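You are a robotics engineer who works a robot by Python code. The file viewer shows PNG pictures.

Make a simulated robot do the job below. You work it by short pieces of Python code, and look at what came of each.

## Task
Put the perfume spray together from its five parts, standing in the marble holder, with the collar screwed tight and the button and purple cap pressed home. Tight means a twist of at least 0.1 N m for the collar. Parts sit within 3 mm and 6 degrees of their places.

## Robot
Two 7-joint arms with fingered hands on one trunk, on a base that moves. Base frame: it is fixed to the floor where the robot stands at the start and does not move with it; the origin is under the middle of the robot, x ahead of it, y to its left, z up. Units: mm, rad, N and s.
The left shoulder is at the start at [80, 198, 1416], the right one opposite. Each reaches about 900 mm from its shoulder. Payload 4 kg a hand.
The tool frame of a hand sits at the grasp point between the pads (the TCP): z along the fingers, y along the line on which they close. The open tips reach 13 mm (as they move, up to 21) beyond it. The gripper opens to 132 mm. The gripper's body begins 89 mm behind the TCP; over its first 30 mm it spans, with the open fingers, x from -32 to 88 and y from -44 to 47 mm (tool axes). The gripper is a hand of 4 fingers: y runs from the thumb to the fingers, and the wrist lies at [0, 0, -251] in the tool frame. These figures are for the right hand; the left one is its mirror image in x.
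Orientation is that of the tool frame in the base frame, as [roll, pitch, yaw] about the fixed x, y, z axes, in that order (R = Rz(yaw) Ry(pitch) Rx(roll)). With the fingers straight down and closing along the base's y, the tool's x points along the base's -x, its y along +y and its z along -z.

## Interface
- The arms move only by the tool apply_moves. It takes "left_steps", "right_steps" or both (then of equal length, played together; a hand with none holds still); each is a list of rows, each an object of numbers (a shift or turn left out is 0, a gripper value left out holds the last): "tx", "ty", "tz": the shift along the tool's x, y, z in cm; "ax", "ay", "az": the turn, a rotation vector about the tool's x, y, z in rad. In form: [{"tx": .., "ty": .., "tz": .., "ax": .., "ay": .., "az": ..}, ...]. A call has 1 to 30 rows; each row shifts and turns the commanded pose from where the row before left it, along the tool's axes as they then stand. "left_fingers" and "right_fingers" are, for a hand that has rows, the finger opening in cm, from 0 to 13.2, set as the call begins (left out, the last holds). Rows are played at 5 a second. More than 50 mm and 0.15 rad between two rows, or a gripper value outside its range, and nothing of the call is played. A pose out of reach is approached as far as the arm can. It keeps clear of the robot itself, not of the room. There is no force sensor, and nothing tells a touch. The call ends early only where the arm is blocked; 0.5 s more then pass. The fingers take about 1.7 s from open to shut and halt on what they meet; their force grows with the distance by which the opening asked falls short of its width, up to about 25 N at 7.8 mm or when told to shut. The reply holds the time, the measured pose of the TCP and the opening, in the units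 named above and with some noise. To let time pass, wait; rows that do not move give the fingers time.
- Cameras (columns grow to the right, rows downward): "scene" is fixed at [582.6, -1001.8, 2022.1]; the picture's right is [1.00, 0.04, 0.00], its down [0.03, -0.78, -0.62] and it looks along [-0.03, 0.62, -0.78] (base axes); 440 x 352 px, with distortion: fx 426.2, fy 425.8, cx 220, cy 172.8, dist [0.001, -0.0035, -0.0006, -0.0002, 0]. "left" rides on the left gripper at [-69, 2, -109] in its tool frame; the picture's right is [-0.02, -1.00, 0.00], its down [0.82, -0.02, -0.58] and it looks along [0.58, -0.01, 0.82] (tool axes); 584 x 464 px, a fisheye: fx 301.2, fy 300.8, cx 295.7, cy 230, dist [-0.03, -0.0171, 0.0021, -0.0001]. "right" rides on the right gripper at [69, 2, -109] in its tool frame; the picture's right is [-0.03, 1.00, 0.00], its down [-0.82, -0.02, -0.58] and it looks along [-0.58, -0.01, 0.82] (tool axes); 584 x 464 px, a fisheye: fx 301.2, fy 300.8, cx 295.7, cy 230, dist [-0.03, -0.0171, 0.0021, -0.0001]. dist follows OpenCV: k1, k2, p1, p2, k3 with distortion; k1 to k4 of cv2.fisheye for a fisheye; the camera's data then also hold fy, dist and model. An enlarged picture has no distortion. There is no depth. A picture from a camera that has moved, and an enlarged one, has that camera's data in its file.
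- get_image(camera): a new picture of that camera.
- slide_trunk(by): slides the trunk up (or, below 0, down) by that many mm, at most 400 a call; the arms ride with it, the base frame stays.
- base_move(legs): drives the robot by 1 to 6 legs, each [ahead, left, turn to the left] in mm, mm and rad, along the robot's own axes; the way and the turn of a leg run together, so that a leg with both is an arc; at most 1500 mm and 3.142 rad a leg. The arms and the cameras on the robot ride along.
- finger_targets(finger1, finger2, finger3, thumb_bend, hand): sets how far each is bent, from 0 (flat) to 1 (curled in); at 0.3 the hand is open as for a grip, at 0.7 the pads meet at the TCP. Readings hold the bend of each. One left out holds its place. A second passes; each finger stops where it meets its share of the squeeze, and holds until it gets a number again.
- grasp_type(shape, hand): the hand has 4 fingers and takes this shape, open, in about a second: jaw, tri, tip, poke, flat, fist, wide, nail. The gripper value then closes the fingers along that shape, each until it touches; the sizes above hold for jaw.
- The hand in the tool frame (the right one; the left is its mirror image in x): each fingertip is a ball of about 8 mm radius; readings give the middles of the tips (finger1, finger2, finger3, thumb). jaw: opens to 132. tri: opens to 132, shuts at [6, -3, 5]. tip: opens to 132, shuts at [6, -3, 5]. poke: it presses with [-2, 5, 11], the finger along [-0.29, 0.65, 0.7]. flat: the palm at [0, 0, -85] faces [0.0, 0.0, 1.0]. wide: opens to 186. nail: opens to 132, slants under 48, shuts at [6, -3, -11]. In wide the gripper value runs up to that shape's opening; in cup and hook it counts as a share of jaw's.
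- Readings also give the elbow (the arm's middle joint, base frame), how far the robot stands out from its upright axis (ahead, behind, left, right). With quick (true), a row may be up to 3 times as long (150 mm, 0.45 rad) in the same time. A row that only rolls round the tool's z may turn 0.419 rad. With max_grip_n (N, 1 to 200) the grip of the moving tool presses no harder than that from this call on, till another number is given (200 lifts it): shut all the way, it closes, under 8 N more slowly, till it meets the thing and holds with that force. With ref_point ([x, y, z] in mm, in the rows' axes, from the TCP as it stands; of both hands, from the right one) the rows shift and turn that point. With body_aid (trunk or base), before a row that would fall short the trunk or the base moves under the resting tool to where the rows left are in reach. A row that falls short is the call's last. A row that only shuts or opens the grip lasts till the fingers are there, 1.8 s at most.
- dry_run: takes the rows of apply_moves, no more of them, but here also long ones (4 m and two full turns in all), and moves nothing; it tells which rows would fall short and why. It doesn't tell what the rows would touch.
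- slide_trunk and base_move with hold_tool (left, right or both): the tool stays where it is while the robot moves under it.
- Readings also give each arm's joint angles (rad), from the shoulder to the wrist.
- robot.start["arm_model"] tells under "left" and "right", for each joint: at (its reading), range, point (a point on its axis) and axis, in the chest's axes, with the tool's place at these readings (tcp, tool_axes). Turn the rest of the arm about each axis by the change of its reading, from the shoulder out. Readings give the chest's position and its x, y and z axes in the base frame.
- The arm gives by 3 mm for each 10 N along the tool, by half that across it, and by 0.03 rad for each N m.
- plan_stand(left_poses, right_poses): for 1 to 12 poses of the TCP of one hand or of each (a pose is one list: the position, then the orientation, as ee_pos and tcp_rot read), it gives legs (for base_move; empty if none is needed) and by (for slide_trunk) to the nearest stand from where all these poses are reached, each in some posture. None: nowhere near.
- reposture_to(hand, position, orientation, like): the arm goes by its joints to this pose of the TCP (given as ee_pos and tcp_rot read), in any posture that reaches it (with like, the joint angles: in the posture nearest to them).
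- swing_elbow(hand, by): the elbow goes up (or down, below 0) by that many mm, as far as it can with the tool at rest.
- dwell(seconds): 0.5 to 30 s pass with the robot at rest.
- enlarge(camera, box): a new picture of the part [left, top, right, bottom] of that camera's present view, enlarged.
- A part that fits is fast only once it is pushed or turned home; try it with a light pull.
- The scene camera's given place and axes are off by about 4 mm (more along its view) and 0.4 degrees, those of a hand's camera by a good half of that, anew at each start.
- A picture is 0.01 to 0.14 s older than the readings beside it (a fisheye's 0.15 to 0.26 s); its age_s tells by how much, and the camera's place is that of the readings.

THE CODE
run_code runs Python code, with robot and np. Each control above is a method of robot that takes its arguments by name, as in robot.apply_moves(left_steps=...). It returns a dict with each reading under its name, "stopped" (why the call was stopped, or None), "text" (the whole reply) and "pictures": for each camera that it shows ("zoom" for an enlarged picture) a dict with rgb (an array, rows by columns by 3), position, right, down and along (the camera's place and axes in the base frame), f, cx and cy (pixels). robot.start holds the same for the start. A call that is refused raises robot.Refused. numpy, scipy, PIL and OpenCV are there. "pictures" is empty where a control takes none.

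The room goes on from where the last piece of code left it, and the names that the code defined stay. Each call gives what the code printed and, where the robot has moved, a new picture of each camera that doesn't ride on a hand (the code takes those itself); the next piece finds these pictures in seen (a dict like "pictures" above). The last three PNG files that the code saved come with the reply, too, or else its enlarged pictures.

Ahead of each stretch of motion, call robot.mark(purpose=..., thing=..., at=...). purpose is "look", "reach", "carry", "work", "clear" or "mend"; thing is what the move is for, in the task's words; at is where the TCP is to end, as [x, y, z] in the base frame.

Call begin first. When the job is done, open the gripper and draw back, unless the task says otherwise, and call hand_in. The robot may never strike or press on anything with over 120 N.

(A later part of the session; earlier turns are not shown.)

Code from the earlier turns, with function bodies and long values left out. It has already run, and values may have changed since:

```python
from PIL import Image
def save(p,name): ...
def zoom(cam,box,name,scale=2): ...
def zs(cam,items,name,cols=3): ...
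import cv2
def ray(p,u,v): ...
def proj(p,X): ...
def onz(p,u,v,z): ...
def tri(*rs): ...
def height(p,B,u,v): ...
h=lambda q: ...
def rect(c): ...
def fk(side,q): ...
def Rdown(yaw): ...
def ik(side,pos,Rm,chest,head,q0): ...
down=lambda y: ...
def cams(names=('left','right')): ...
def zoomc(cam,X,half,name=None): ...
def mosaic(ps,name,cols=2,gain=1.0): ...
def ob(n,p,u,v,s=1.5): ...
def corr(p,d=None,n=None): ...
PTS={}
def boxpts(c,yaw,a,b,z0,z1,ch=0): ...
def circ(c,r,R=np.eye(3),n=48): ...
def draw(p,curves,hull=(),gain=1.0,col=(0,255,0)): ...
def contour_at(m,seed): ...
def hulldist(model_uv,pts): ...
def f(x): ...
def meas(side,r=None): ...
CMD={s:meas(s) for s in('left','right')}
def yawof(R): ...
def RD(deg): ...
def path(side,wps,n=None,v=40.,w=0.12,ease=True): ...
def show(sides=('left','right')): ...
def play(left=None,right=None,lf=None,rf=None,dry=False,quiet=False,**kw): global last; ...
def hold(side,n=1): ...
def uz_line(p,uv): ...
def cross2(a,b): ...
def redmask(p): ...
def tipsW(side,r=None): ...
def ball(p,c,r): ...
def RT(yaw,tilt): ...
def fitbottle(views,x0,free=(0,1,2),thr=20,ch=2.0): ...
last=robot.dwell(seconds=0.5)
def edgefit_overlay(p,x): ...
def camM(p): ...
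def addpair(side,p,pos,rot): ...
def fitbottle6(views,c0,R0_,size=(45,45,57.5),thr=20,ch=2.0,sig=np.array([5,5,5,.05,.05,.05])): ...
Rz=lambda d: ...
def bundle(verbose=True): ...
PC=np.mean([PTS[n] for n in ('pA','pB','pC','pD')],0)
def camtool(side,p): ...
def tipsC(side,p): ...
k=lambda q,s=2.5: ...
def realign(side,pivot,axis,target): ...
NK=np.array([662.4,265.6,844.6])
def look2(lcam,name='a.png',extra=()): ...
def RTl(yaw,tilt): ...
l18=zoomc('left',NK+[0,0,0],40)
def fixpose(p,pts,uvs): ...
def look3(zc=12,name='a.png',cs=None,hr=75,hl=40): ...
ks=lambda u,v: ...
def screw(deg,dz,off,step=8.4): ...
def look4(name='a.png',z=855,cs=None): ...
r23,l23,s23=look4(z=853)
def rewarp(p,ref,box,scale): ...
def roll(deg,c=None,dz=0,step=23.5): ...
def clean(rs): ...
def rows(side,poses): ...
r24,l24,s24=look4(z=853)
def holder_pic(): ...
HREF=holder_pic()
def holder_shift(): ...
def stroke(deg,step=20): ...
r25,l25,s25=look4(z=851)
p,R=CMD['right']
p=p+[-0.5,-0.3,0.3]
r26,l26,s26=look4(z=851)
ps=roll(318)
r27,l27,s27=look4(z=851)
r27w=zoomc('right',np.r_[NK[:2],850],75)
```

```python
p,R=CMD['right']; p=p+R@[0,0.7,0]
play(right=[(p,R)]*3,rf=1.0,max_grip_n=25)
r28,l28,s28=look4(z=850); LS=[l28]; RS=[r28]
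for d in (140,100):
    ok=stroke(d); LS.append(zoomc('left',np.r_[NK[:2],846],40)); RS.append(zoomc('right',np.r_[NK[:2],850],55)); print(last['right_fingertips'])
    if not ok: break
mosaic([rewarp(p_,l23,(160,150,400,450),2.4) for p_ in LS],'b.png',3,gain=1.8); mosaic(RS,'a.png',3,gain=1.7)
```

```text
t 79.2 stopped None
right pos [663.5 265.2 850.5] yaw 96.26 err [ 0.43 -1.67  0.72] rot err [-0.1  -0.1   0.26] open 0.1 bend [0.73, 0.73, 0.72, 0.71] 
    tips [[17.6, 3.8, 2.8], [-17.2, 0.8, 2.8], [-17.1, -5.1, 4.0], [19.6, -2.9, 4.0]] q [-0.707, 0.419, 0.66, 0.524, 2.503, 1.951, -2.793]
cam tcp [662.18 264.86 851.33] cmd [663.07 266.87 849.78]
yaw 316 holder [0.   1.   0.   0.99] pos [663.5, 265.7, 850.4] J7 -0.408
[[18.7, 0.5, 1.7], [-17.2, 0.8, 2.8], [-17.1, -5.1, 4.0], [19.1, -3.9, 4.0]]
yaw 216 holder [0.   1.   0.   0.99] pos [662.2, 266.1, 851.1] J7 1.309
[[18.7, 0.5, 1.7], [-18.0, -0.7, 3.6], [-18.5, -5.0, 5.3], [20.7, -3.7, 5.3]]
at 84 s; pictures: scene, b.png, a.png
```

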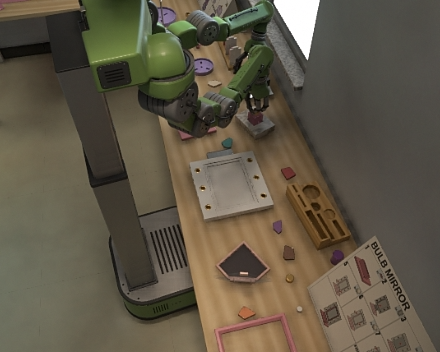

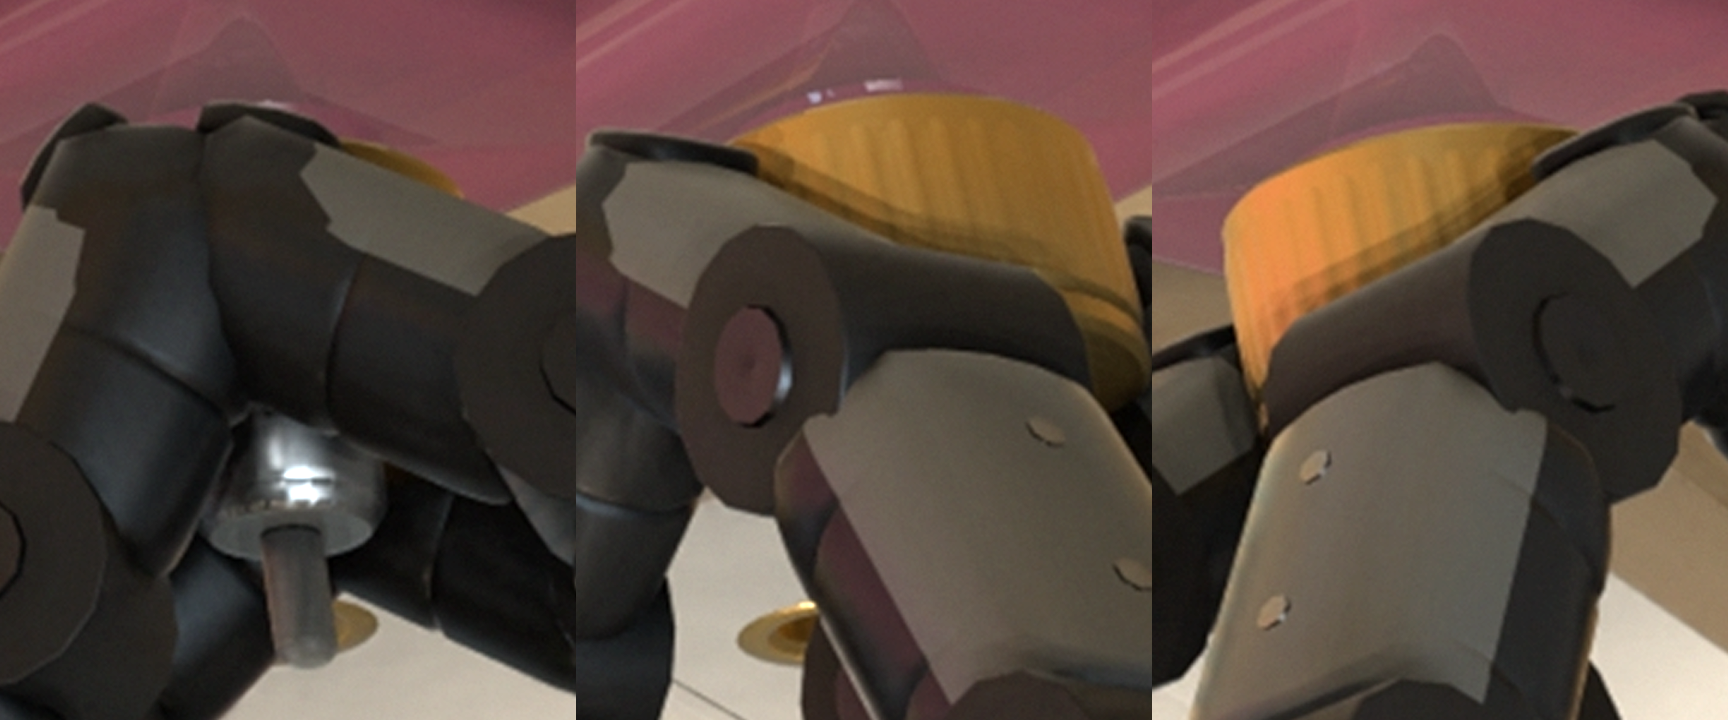

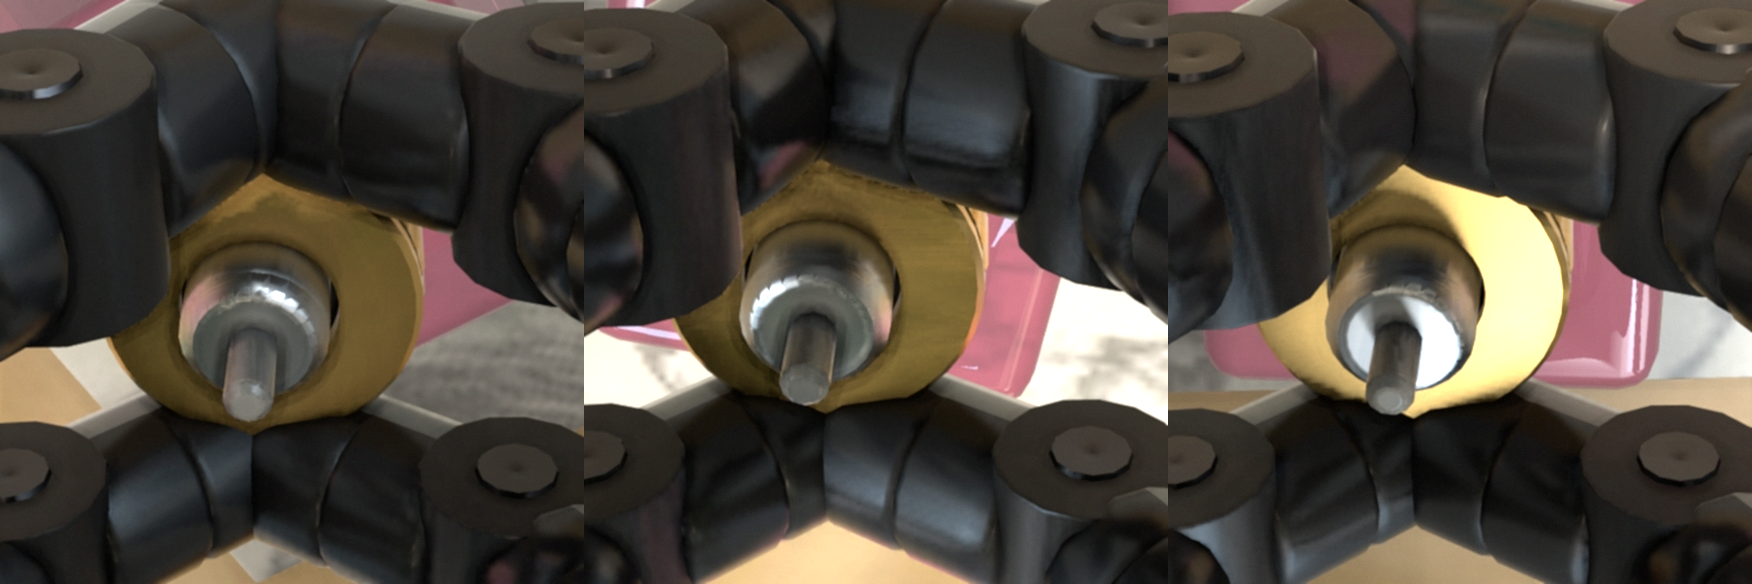

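```python
p,R=CMD['right']; c0=p.copy(); n=10; ps=[]
for i in range(1,n+1):
    Q=Rz(-8.2*i)@R; w_=min(1,i/3); ps.append((c0-[0,0,0.08*i]+Q@[0,2.3*w_,0],Q))
play(right=ps+[ps[-1]]); print(holder_shift().ravel())
r29,l29,s29=look4(z=850)
```

```text
t 86.7 stopped None
right pos [664.5 267.9 850.2] yaw 134.01 err [-0.23 -0.57  2.89] rot err [0.18 0.3  0.02] open 0.1 bend [0.73, 0.73, 0.71, 0.7] 
    tips [[18.7, 0.5, 1.7], [-18.0, 0.5, 2.6], [-18.2, -6.0, 4.3], [20.8, -5.1, 5.3]] q [-0.705, 0.604, 0.133, 0.986, 2.412, 2.128, 2.731]
[0.   1.   0.   0.98]
cam tcp [663.36 267.42 849.26] cmd [664.73 268.47 847.31]
at 87 s; pictures: scene, a.png
```

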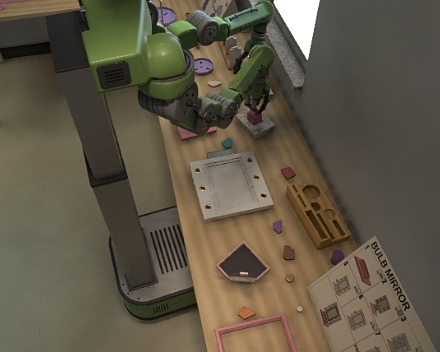

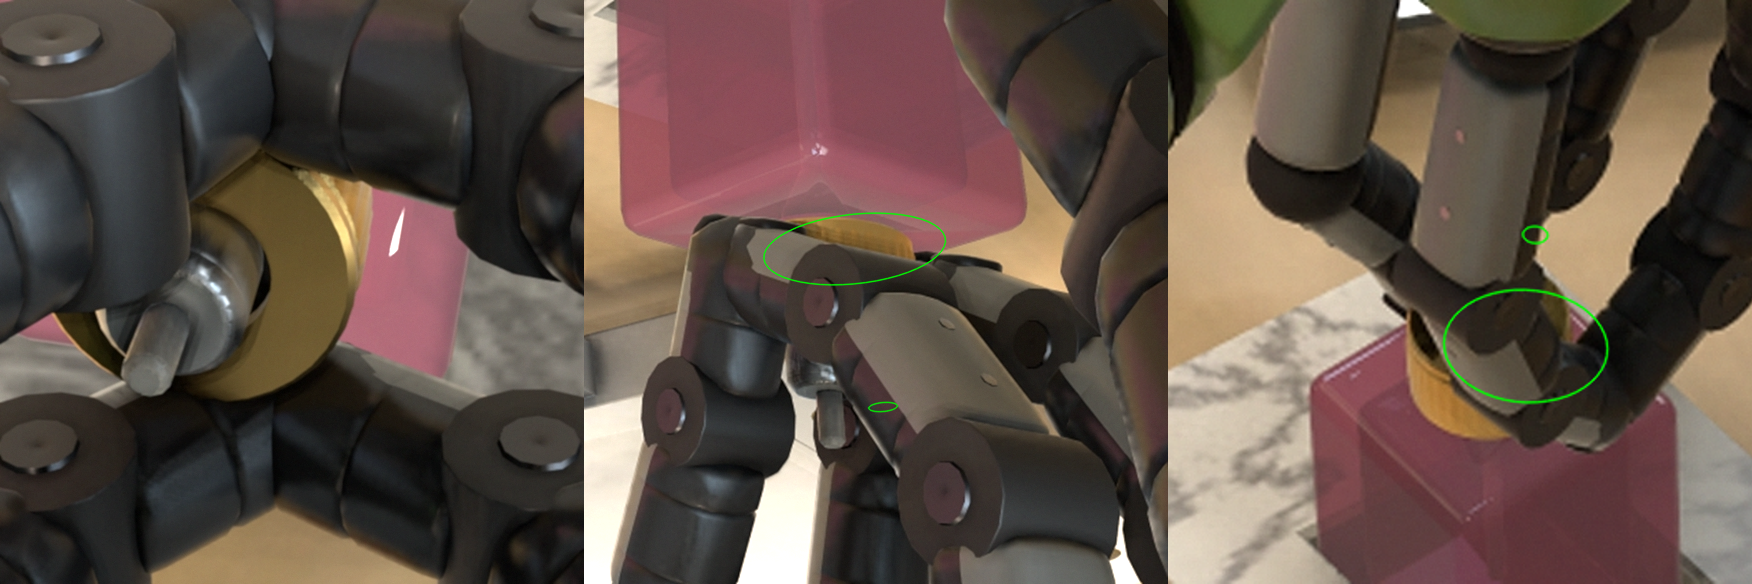

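```python
st29,e=tri(ray(corr(r29),146,377),ray(corr(l29),832-584,441)); print(st29,e)
st27,e=tri(ray(corr(r27),281,381),ray(corr(l27),890-584,412)); print(st27,e,st29-st27)
s=zoomc('scene',PC+[0,0,25],16); Image.fromarray(draw(s,[np.array([PTS[n] for n in ('pA','pB','pC','pD','pA')])],[boxpts(PC[:2],np.radians(37.3),45,45,793,833,2)],gain=1.9)).resize((880,702),Image.BICUBIC).save('a.png')
l=zoomc('left',PC+[0,0,25],50); save({'rgb':draw(l,[np.array([PTS[n] for n in ('pA','pB','pC','pD','pA')])],[boxpts(PC[:2],np.radians(37.3),45,45,793,833,2)],gain=1.9)},'b.png')
```

```text
[653.2  261.98 869.06] [1.09, 1.09]
[662.6  267.91 868.03] [0.94, 0.94] [-9.4  -5.93  1.02]
at 87 s; pictures: a.png, b.png
```

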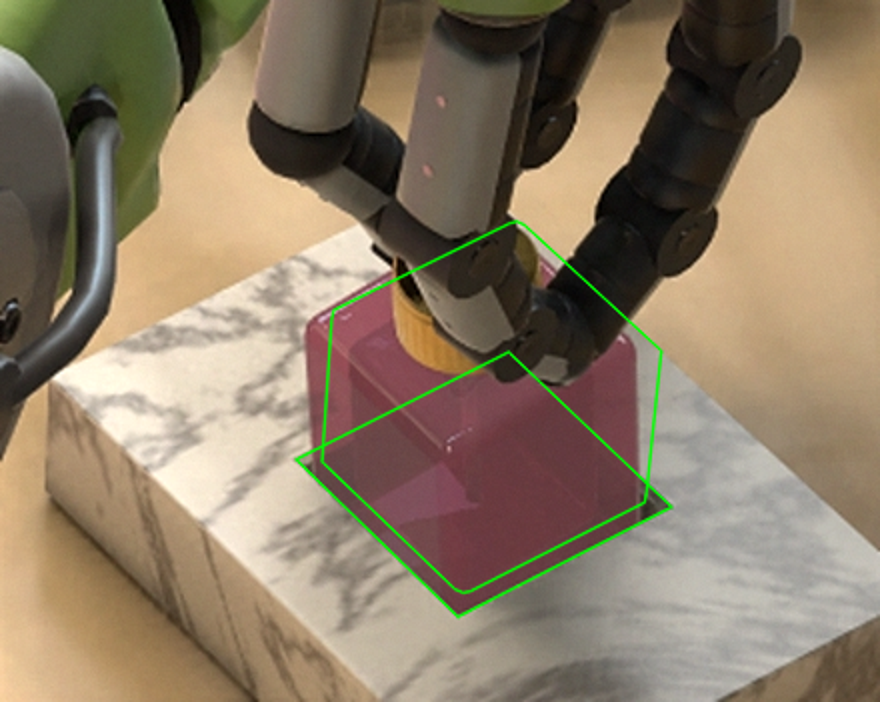

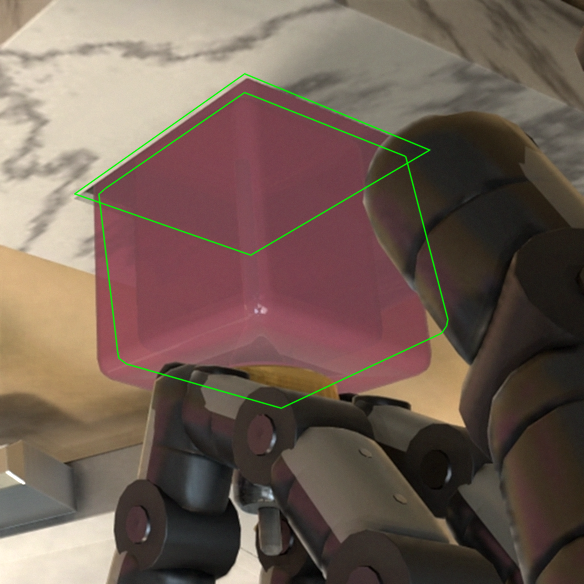

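```python
robot.mark(purpose='mend',thing='perfume bottle leaning in the holder',at=[669,271,846])
p,R=CMD['right']
play(right=[(p+[2.2,1.4,-0.6],R),(p+[4.6,2.9,-1.2],R)],quiet=True)
l30=zoomc('left',PC+[0,0,25],50)
cc=np.array([662.8,266.8,849.0])
play(right=[(p+[4.6,2.9,-1.2],R)]*2+[(p+[2,1,0],R),(cc,R),(cc,R)],rf=44)
r31,l31,s31=look4(z=849); l31b=zoomc('left',PC+[0,0,25],50)
mosaic([draw(l,[np.array([PTS[n] for n in ('pA','pB','pC','pD','pA')])],[boxpts(PC[:2],np.radians(37.3),45,45,793,833,2)],gain=1.9) for l in (l30,l31b)],'b.png')
```

```text
t 90.0 stopped None
right pos [661.9 266.5 849.9] yaw 134.07 err [-0.9 -0.3  0.9] rot err [0.23 0.09 0.07] open 44.4 bend [0.57, 0.57, 0.56, 0.56] 
    tips [[18.0, 30.4, 4.4], [-17.8, 30.0, 5.1], [-18.1, -31.1, 4.4], [19.1, -30.0, 5.3]] q [-0.707, 0.586, 0.143, 1.004, 2.403, 2.145, 2.723]
cam tcp [661.77 265.58 851.73] cmd [662.8 266.8 849. ]
at 90 s; pictures: scene, a.png, b.png
```

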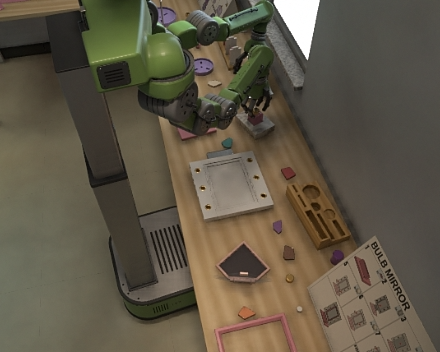

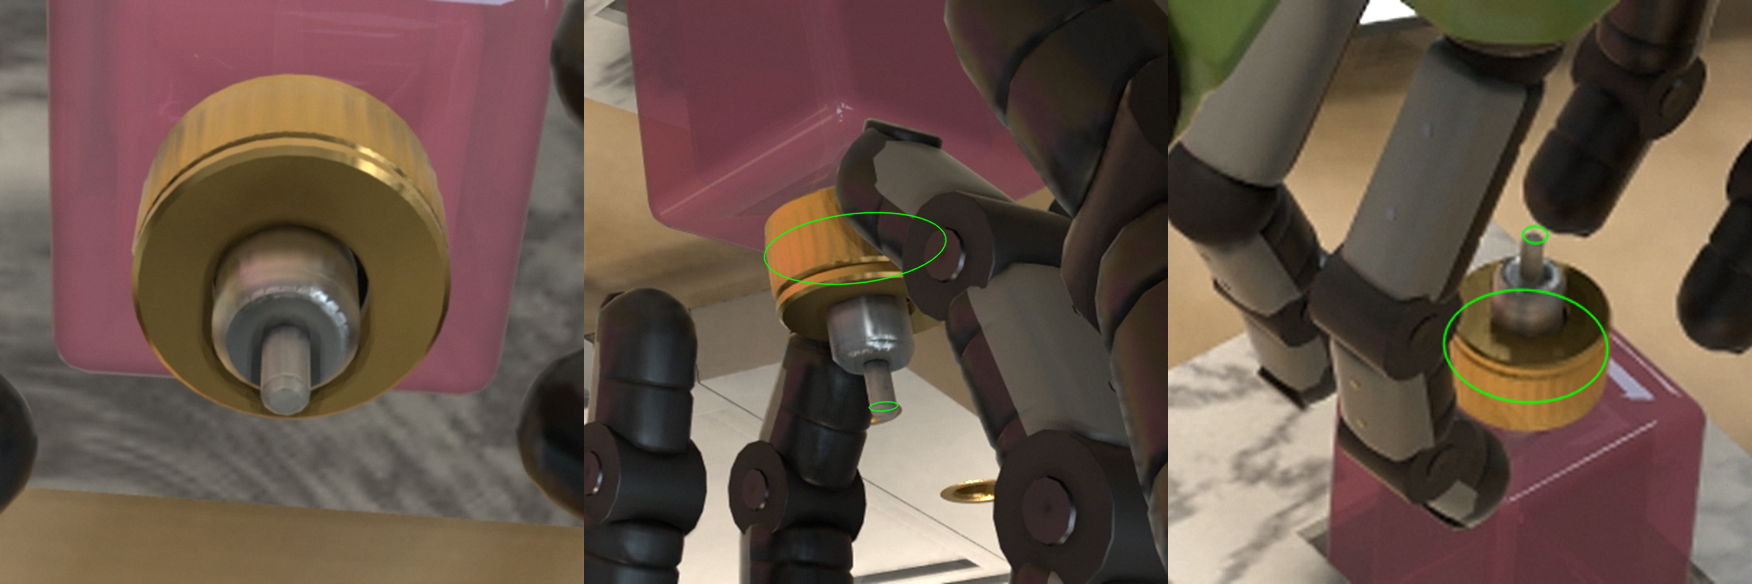

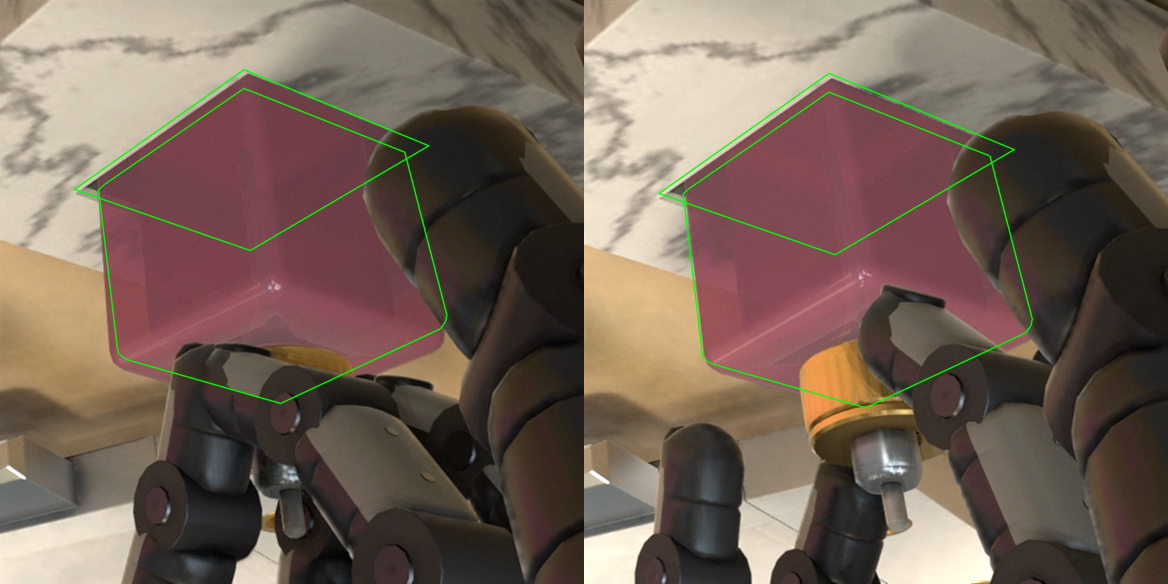

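```python
mosaic([rewarp(p_,l23,(170,160,390,440),2.6) for p_ in (l18,l27,l31)],'b.png',3,gain=1.8)
```

```text
at 90 s; pictures: b.png
```

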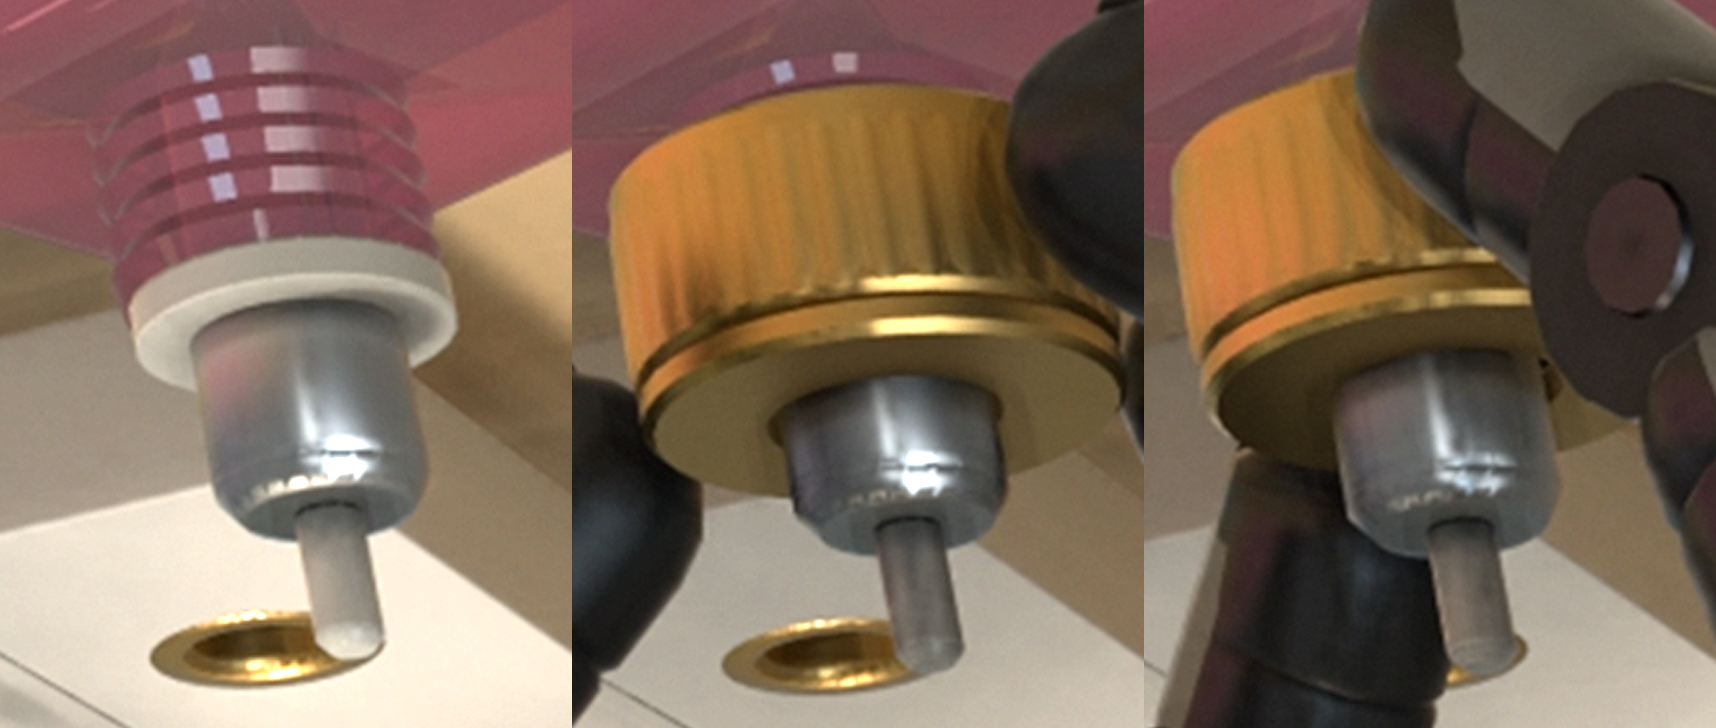

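```python
robot.mark(purpose='work',thing='collar',at=[681,268,847.5])
cc=np.array([663.6,266.8,847.6]); Rq=RD(186); ps=path('right',[(cc-Rq@[18.2,0,0],Rq)],n=8)
play(right=ps+[ps[-1]]*2)
r32=zoomc('right',np.r_[NK[:2],845],80); l32=zoomc('left',np.r_[NK[:2],846],40)
mosaic([draw(r32,[ball(r32,t,8) for t in tipsC('right',r32)]+[circ(np.r_[NK[:2],z],13.5) for z in (835.5,849.8)],gain=1.7),draw(l32,[],gain=1.8)],'a.png')
```

```text
t 92.4 stopped None
right pos [680.7 269.7 848.9] yaw 185.82 err [-1.   1.   1.3] rot err [ 0.    0.29 -0.18] open 44.4 bend [0.57, 0.57, 0.56, 0.56] 
    tips [[18.0, 30.4, 4.4], [-17.8, 30.0, 5.1], [-18.1, -31.1, 4.4], [19.1, -30.0, 5.3]] q [-0.679, 0.625, 0.171, 0.89, 2.442, 2.075, 1.831]
at 92 s; pictures: scene, a.png
```

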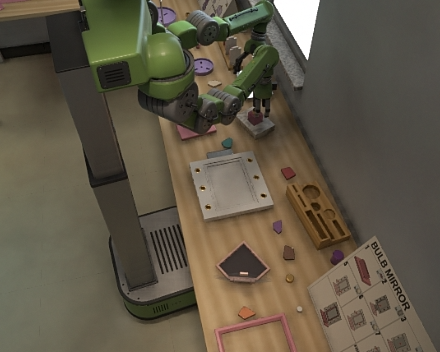

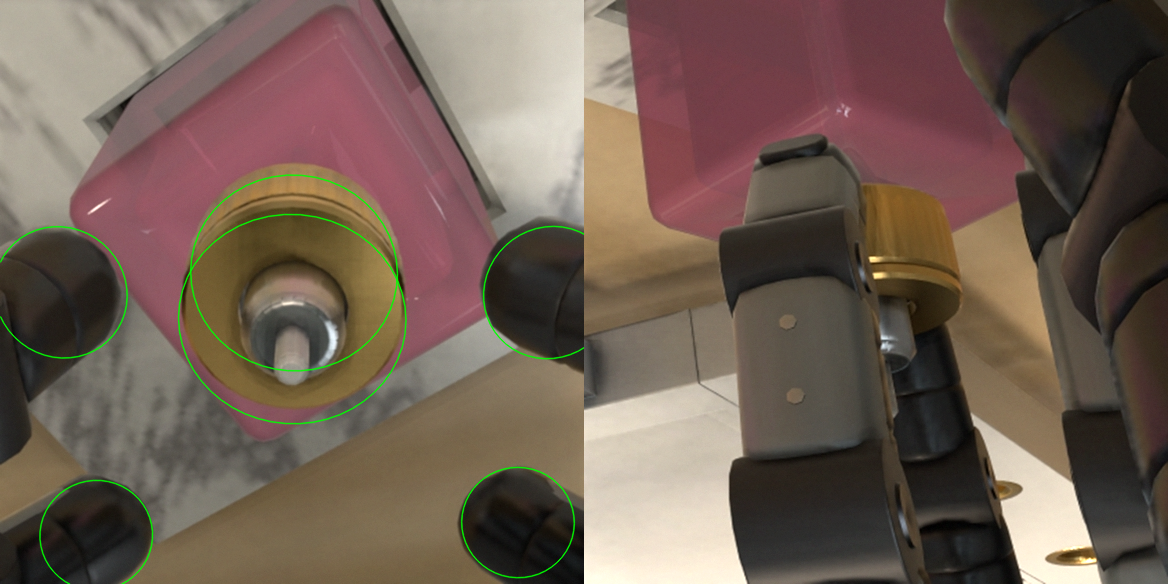

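```python
p,R=CMD['right']; p=p+R@[0,-1.1,0]
play(right=[(p,R)]*5,rf=14,max_grip_n=200)
def snap():
    return zoomc('right',np.r_[NK[:2],845],55),zoomc('left',np.r_[NK[:2],846],40)
A0=snap()
ps=screw(12,1.5,np.array([18.2,0]),step=4); play(right=ps+[ps[-1]]*2)
A1=snap(); print(holder_shift().ravel())
mosaic([A0[0],rewarp(A1[0],A0[0],(0,0,584,584),1),A0[1],rewarp(A1[1],A0[1],(0,0,584,584),1)],'a.png',2,gain=1.8)
```

```text
t 93.8 stopped None
right pos [680.3 267.4 848.6] yaw 185.82 err [-1.52 -0.21  1.  ] rot err [ 0.19  0.14 -0.18] open 20.4 bend [0.64, 0.73, 0.72, 0.63] 
    tips [[18.1, 17.6, 3.9], [-17.9, 3.8, -0.2], [-17.5, -6.0, -0.2], [18.9, -17.1, 3.3]] q [-0.677, 0.616, 0.176, 0.897, 2.438, 2.08, 1.827]
t 94.9 stopped None
right pos [680.8 263.4 848.5] yaw 174.47 err [-1.02 -0.4   2.4 ] rot err [0.13 0.39 0.47] open 20.3 bend [0.64, 0.73, 0.72, 0.63] 
    tips [[18.1, 17.6, 3.9], [-17.9, 3.8, -0.2], [-17.5, -6.0, -0.2], [18.4, -16.6, 3.7]] q [-0.672, 0.606, 0.171, 0.923, 2.433, 2.096, 2.014]
[0.   1.   0.   0.99]
at 95 s; pictures: scene, a.png
```

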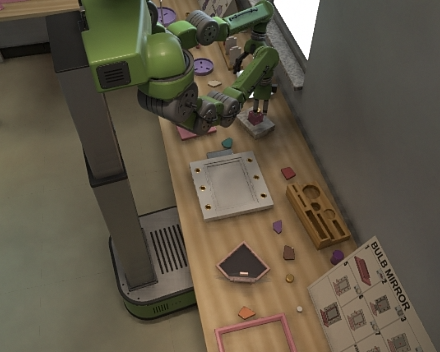

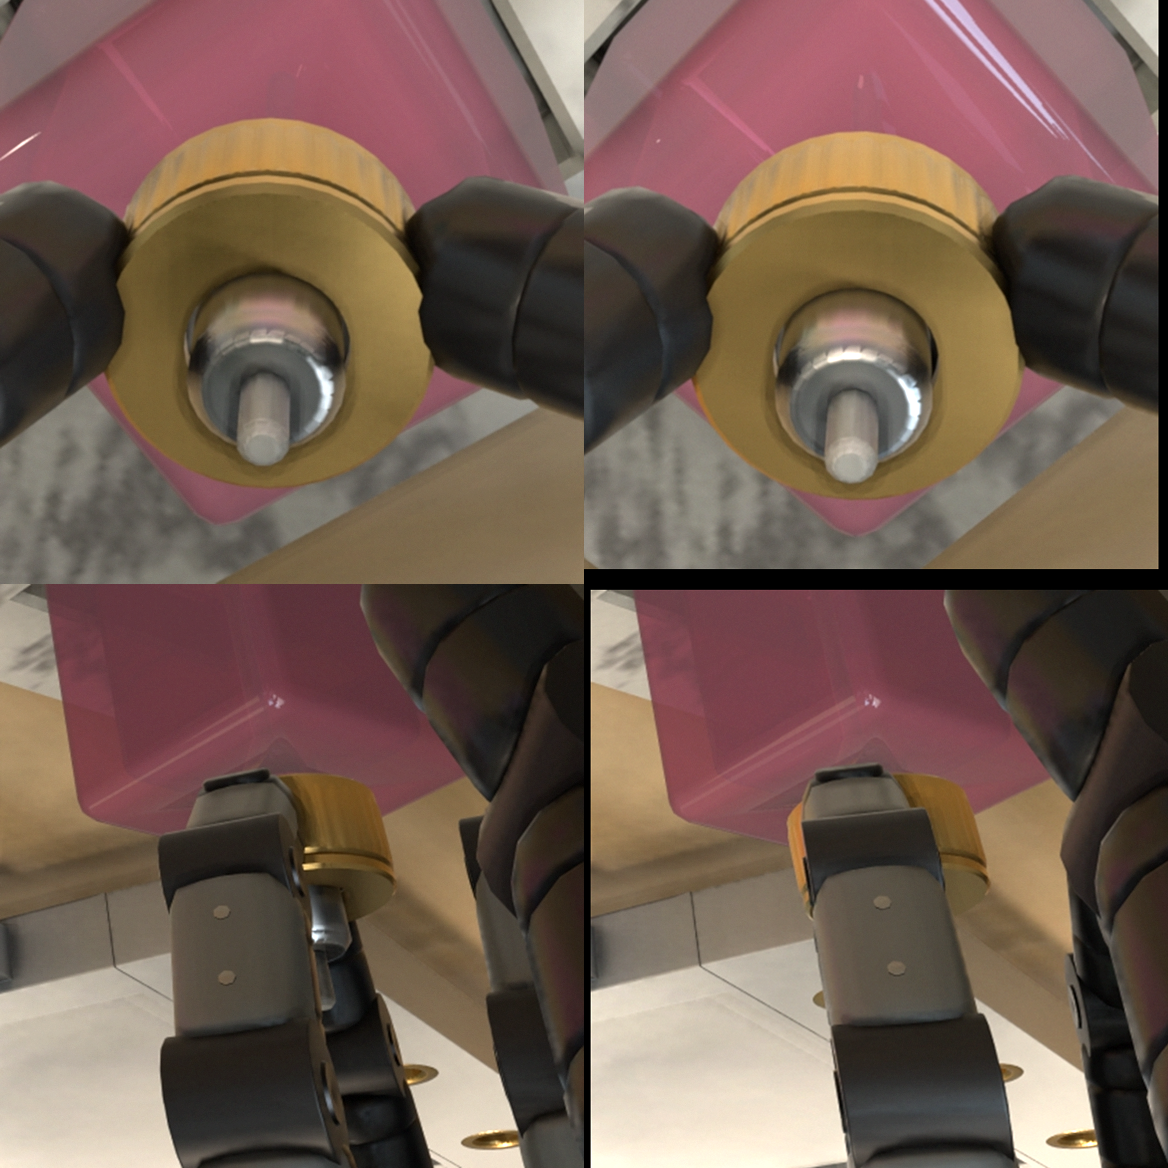

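```python
def unwrap(p,uv_top,z=850.0,r=13.6):
    q=corr(p); c=onz(q,*uv_top,z); an=np.radians(np.arange(110,250,0.2)); zs=np.arange(4.5,13.5,0.1)
    X=np.array([[c[0]+r*np.cos(a),c[1]+r*np.sin(a),z-dz] for dz in zs for a in an]); uv=proj(q,X).reshape(len(zs),len(an),2).astype(np.float32)
    g=np.asarray(p['rgb']).astype(np.float32)[...,:2].mean(2); im=cv2.remap(g,uv[...,0],uv[...,1],cv2.INTER_CUBIC); return im
def norm(im): 
    d=im/cv2.GaussianBlur(im,(0,0),25); d=cv2.blur(d,(1,15)); return np.clip(128+(d-1)*1500,0,255)
def cen(p,guess): return guess
U0=unwrap(A0[0],(268,338)); 
sh=(A1[0]['cx']-A0[0]['cx']*A1[0]['f']/A0[0]['f'],A1[0]['cy']-A0[0]['cy']*A1[0]['f']/A0[0]['f']); sc_=A1[0]['f']/A0[0]['f']
U1=unwrap(A1[0],((857-584)*sc_+sh[0],351*sc_+sh[1])); U32=unwrap(r32,(293,308))
Image.fromarray(np.vstack([norm(U32),np.zeros((4,700)),norm(U0),np.zeros((4,700)),norm(U1)]).astype(np.uint8)).resize((1400,556)).save('a.png')
```

```text
at 95 s; pictures: a.png
```

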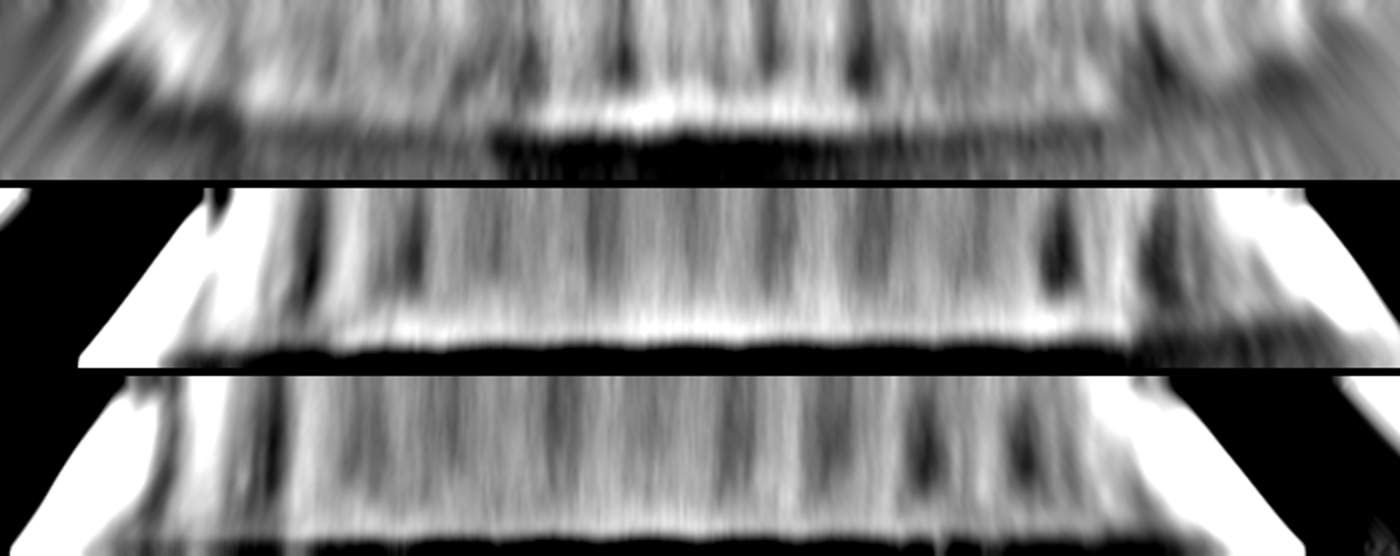

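```python
p,R=CMD['right']; CMD['right']=(p,R); c=p+R@[18.2,0,0]; ps=[]
for i,(a,dx) in enumerate(((5,.4),(11.5,.7),(18,.7))):
    Q=Rz(-a)@R; ps.append((c-Q@[18.2+dx,0,0],Q))
play(right=ps)
A2=snap(); print(holder_shift().ravel(),A2[0]['age_s'])
mosaic([rewarp(A1[0],A0[0],(0,0,584,584),1),rewarp(A2[0],A0[0],(0,0,584,584),1),rewarp(A1[1],A0[1],(0,0,584,584),1),rewarp(A2[1],A0[1],(0,0,584,584),1)],'a.png',2,gain=1.8)
```

```text
t 95.9 stopped None
right pos [678.4 257.9 849.4] yaw 156.59 err [-2.58 -0.12  3.3 ] rot err [0.08 0.09 0.59] open 20.3 bend [0.64, 0.73, 0.72, 0.63] 
    tips [[18.1, 17.6, 3.9], [-17.9, 3.8, -0.2], [-17.5, -6.0, -0.2], [18.4, -16.6, 3.7]] q [-0.67, 0.579, 0.168, 0.972, 2.416, 2.122, 2.307]
[0.   1.   0.   0.98] 0.164
at 96 s; pictures: scene, a.png
```

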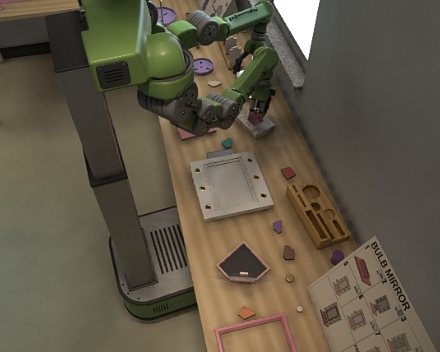

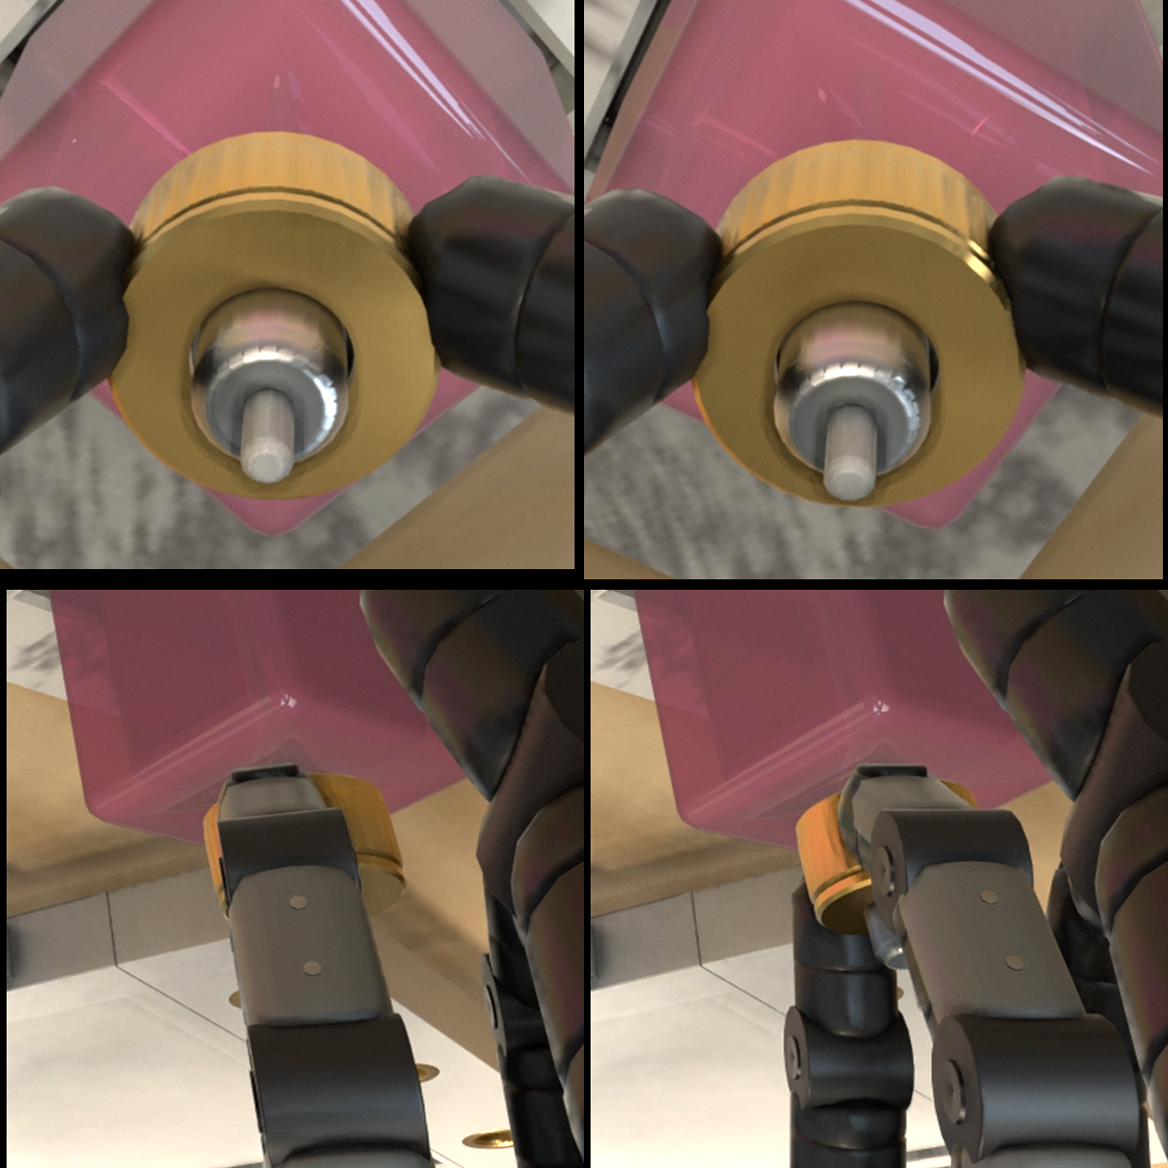

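```python
def goldness(p):
    a=cv2.GaussianBlur(np.asarray(p['rgb']).astype(np.float32),(0,0),1.0); return (a[...,1]-a[...,2])/(a.sum(2)/3+5)
def edge_pts(p,c,R,r,angs,span=1.2):
    g=goldness(p); q=corr(p); out=[]
    for a in angs:
        rr=np.arange(r-span,r+span,0.02); X=c+np.outer(rr,np.cos(a)*R[:,0]+np.sin(a)*R[:,1]); uv=proj(q,X).astype(np.float32)
        v=cv2.remap(g,uv[None,:,0],uv[None,:,1],cv2.INTER_LINEAR)[0]; t=(v[:10].mean()+v[-10:].mean())/2
        out.append(r-span+0.02*np.sum(v>t))
    return np.array(out)
import matplotlib; matplotlib.use('Agg'); import matplotlib.pyplot as plt
fig,axs=plt.subplots(3,1,figsize=(13,9)); IM=[]
for i,(A,g) in enumerate(((A0,(268,338)),(A1,(273,351)),(A2,(273,361)))):
    p=A[0]; sc_=p['f']/A0[0]['f']; uv=(g[0]*sc_+p['cx']-A0[0]['cx']*sc_,g[1]*sc_+p['cy']-A0[0]['cy']*sc_)
    _,R=camtool('right',p); c=onz(corr(p),*uv,850.)+R[:,2]*14.0; an=np.radians(np.arange(-50,50,0.25))
    for it in range(3):
        rr=edge_pts(p,c,R,13.5,an,1.5); Aa=np.c_[np.cos(an),np.sin(an)]; d=np.linalg.lstsq(Aa,rr-13.5,rcond=None)[0]; c=c+R[:,:2]@d
    res=rr-np.polyval(np.polyfit(an,rr,4),an); axs[0].plot(np.degrees(an),res+0.15*i)
    for per in (15,11.25,10,9,7.5): 
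        z=np.mean(res*np.exp(-2j*np.pi*np.degrees(an)/per)); print(i,per,'amp %.3f phase %.1f'%(abs(z),(-np.angle(z)/2/np.pi*per)%per),end=' | ')
    print()
    zs=np.arange(0.5,10,0.05); X=np.array([c-R[:,2]*dz+13.6*(np.cos(a)*R[:,0]+np.sin(a)*R[:,1]) for dz in zs for a in an]); u=proj(corr(p),X).reshape(len(zs),len(an),2).astype(np.float32)
    im=cv2.remap(np.asarray(p['rgb']).astype(np.float32)[...,:2].mean(2),u[...,0],u[...,1],cv2.INTER_CUBIC); pr_=im[40:150].mean(0); pr_=pr_/cv2.GaussianBlur(pr_[None],(0,0),25)[0]; axs[1].plot(np.degrees(an),pr_+0.06*i); IM.append(im/cv2.GaussianBlur(im,(0,0),25))
axs[2].imshow(np.vstack(IM),cmap='gray',vmin=.93,vmax=1.07,aspect='auto',extent=[-50,50,3,0]); [a.grid() for a in axs[:2]]; [a.set_xlim(-50,50) for a in axs]; fig.savefig('a.png',dpi=90)
```

```text
Traceback (most recent call last):
  File "code75", line 11, in <module>
    import matplotlib; matplotlib.use('Agg'); import matplotlib.pyplot as plt
    ^^^^^^^^^^^^^^^^^
ModuleNotFoundError: No module named 'matplotlib'
at 96 s; pictures: none, as the robot has not moved
```

```python
def knurl(p,g,z=850.):
    _,R=camtool('right',p); c=onz(corr(p),*g,z)+R[:,2]*14.0; an=np.radians(np.arange(-50,50,0.25))
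    for it in range(3):
        rr=edge_pts(p,c,R,13.5,an,1.5); Aa=np.c_[np.cos(an),np.sin(an)]; d=np.linalg.lstsq(Aa,rr-13.5,rcond=None)[0]; c=c+R[:,:2]@d
    res=rr-np.polyval(np.polyfit(an,rr,4),an)
    zs=np.arange(0.5,10,0.05); X=np.array([c-R[:,2]*dz+13.6*(np.cos(a)*R[:,0]+np.sin(a)*R[:,1]) for dz in zs for a in an]); u=proj(corr(p),X).reshape(len(zs),len(an),2).astype(np.float32)
    im=cv2.remap(np.asarray(p['rgb']).astype(np.float32)[...,:2].mean(2),u[...,0],u[...,1],cv2.INTER_CUBIC); pr_=im[40:150].mean(0); pr_=pr_/cv2.GaussianBlur(pr_[None],(0,0),25)[0]-1
    for nm,sig in (('edge',res),('knurl',pr_)):
        s=nm+': '
        for per in (15,12,11.25,10,9,7.5):
            zz=np.mean(sig*np.hanning(len(an))*np.exp(-2j*np.pi*np.degrees(an)/per)); s+='%g: %.4f @%.1f | '%(per,abs(zz),(-np.angle(zz)/2/np.pi*per)%per)
        print(s)
    I=np.clip(128+(cv2.blur(im/cv2.GaussianBlur(im,(0,0),25),(1,15))-1)*1800,0,255).astype(np.uint8); I=cv2.resize(I,(1200,110)); B=np.full((90,1200),255,np.uint8)
    cv2.polylines(B,[np.c_[np.arange(400)*3,45-res*300].astype(np.int32)],False,0,1,cv2.LINE_AA); return np.vstack([B,I])
IM=[]
for A,g in ((A0,(268,338)),(A1,(273,351)),(A2,(273,361))):
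    p=A[0]; sc_=p['f']/A0[0]['f']; IM.append(knurl(p,(g[0]*sc_+p['cx']-A0[0]['cx']*sc_,g[1]*sc_+p['cy']-A0[0]['cy']*sc_)))
Image.fromarray(np.vstack(IM)).save('a.png')
```

```text
edge: 15: 0.0002 @2.0 | 12: 0.0002 @11.5 | 11.25: 0.0015 @2.2 | 10: 0.0049 @1.6 | 9: 0.0022 @1.2 | 7.5: 0.0003 @1.3 | 
knurl: 15: 0.0023 @8.0 | 12: 0.0011 @6.4 | 11.25: 0.0013 @5.9 | 10: 0.0032 @2.2 | 9: 0.0033 @1.6 | 7.5: 0.0015 @1.9 | 
edge: 15: 0.0016 @4.9 | 12: 0.0011 @4.7 | 11.25: 0.0018 @5.2 | 10: 0.0040 @4.3 | 9: 0.0020 @3.2 | 7.5: 0.0010 @1.9 | 
knurl: 15: 0.0017 @0.5 | 12: 0.0015 @11.1 | 11.25: 0.0017 @9.5 | 10: 0.0035 @4.8 | 9: 0.0038 @3.8 | 7.5: 0.0009 @2.7 | 
edge: 15: 0.0017 @11.5 | 12: 0.0008 @9.7 | 11.25: 0.0017 @10.7 | 10: 0.0042 @9.5 | 9: 0.0010 @7.8 | 7.5: 0.0007 @6.3 | 
knurl: 15: 0.0020 @12.1 | 12: 0.0005 @7.5 | 11.25: 0.0007 @4.4 | 10: 0.0038 @9.9 | 9: 0.0027 @8.7 | 7.5: 0.0007 @5.6 |
at 96 s; pictures: a.png
```

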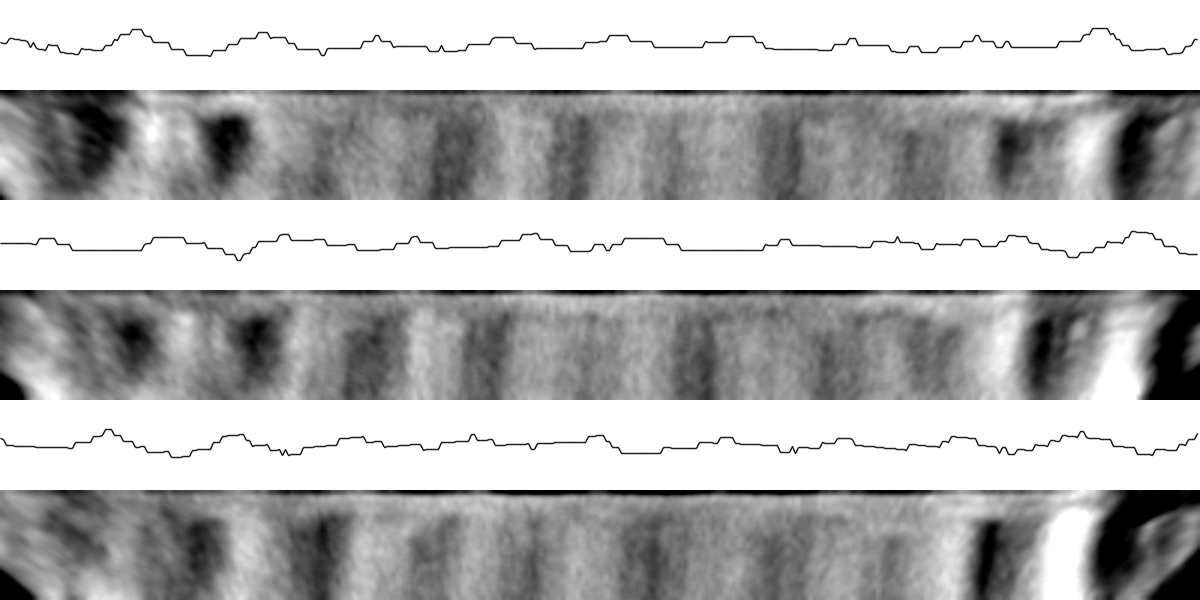

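```python
def wide(): 
    q=robot.enlarge(camera='right',box=[170,0,420,200])['pictures']['zoom']; q['cam']='right'; q['stamp']=('right',last['time']); return q
W0=wide(); q0=last['right_joint angles']; y0=last['right_tcp_rot']
robot.mark(purpose='clear',thing='collar',at=[670,240,900])
play(right=hold('right',3),rf=40)
W1=wide(); print(q0,last['right_joint angles'],y0,last['right_tcp_rot'])
def planeimg(p,pref):
    "the holder's top as seen from p, drawn with pref's pose"
    xs=np.arange(-85,85,0.25); X=np.stack(np.meshgrid(xs,xs),-1).reshape(-1,2)+PC[:2]; X=np.c_[X,np.full(len(X),PC[2])]
    q=corr(pref); q['f'],q['cx'],q['cy']=p['f'],p['cx'],p['cy']; uv=proj(q,X).reshape(len(xs),len(xs),2).astype(np.float32)
    return cv2.remap(np.asarray(p['rgb']).astype(np.uint8),uv[...,0],uv[...,1],cv2.INTER_LINEAR)
I0,I1=planeimg(W0,W0),planeimg(W1,W0); mosaic([I0,I1],'a.png',gain=1.5)
```

```text
t 97.6 stopped None
right pos [679.5 256.7 846.6] yaw 156.30 err [-1.48 -1.32  0.5 ] rot err [0.02 0.12 0.3 ] open 39.1 bend [0.58, 0.59, 0.58, 0.58] 
    tips [[18.0, 28.7, 4.6], [-18.4, 27.0, 5.6], [-18.6, -27.3, 4.6], [18.9, -27.9, 5.1]] q [-0.67, 0.579, 0.166, 0.969, 2.414, 2.121, 2.313]
[-0.67, 0.579, 0.168, 0.972, 2.416, 2.122, 2.307] [-0.67, 0.579, 0.166, 0.969, 2.414, 2.121, 2.313] [3.141, -0.002, 2.733] [-3.141, -0.002, 2.728]
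at 98 s; pictures: scene, a.png
```

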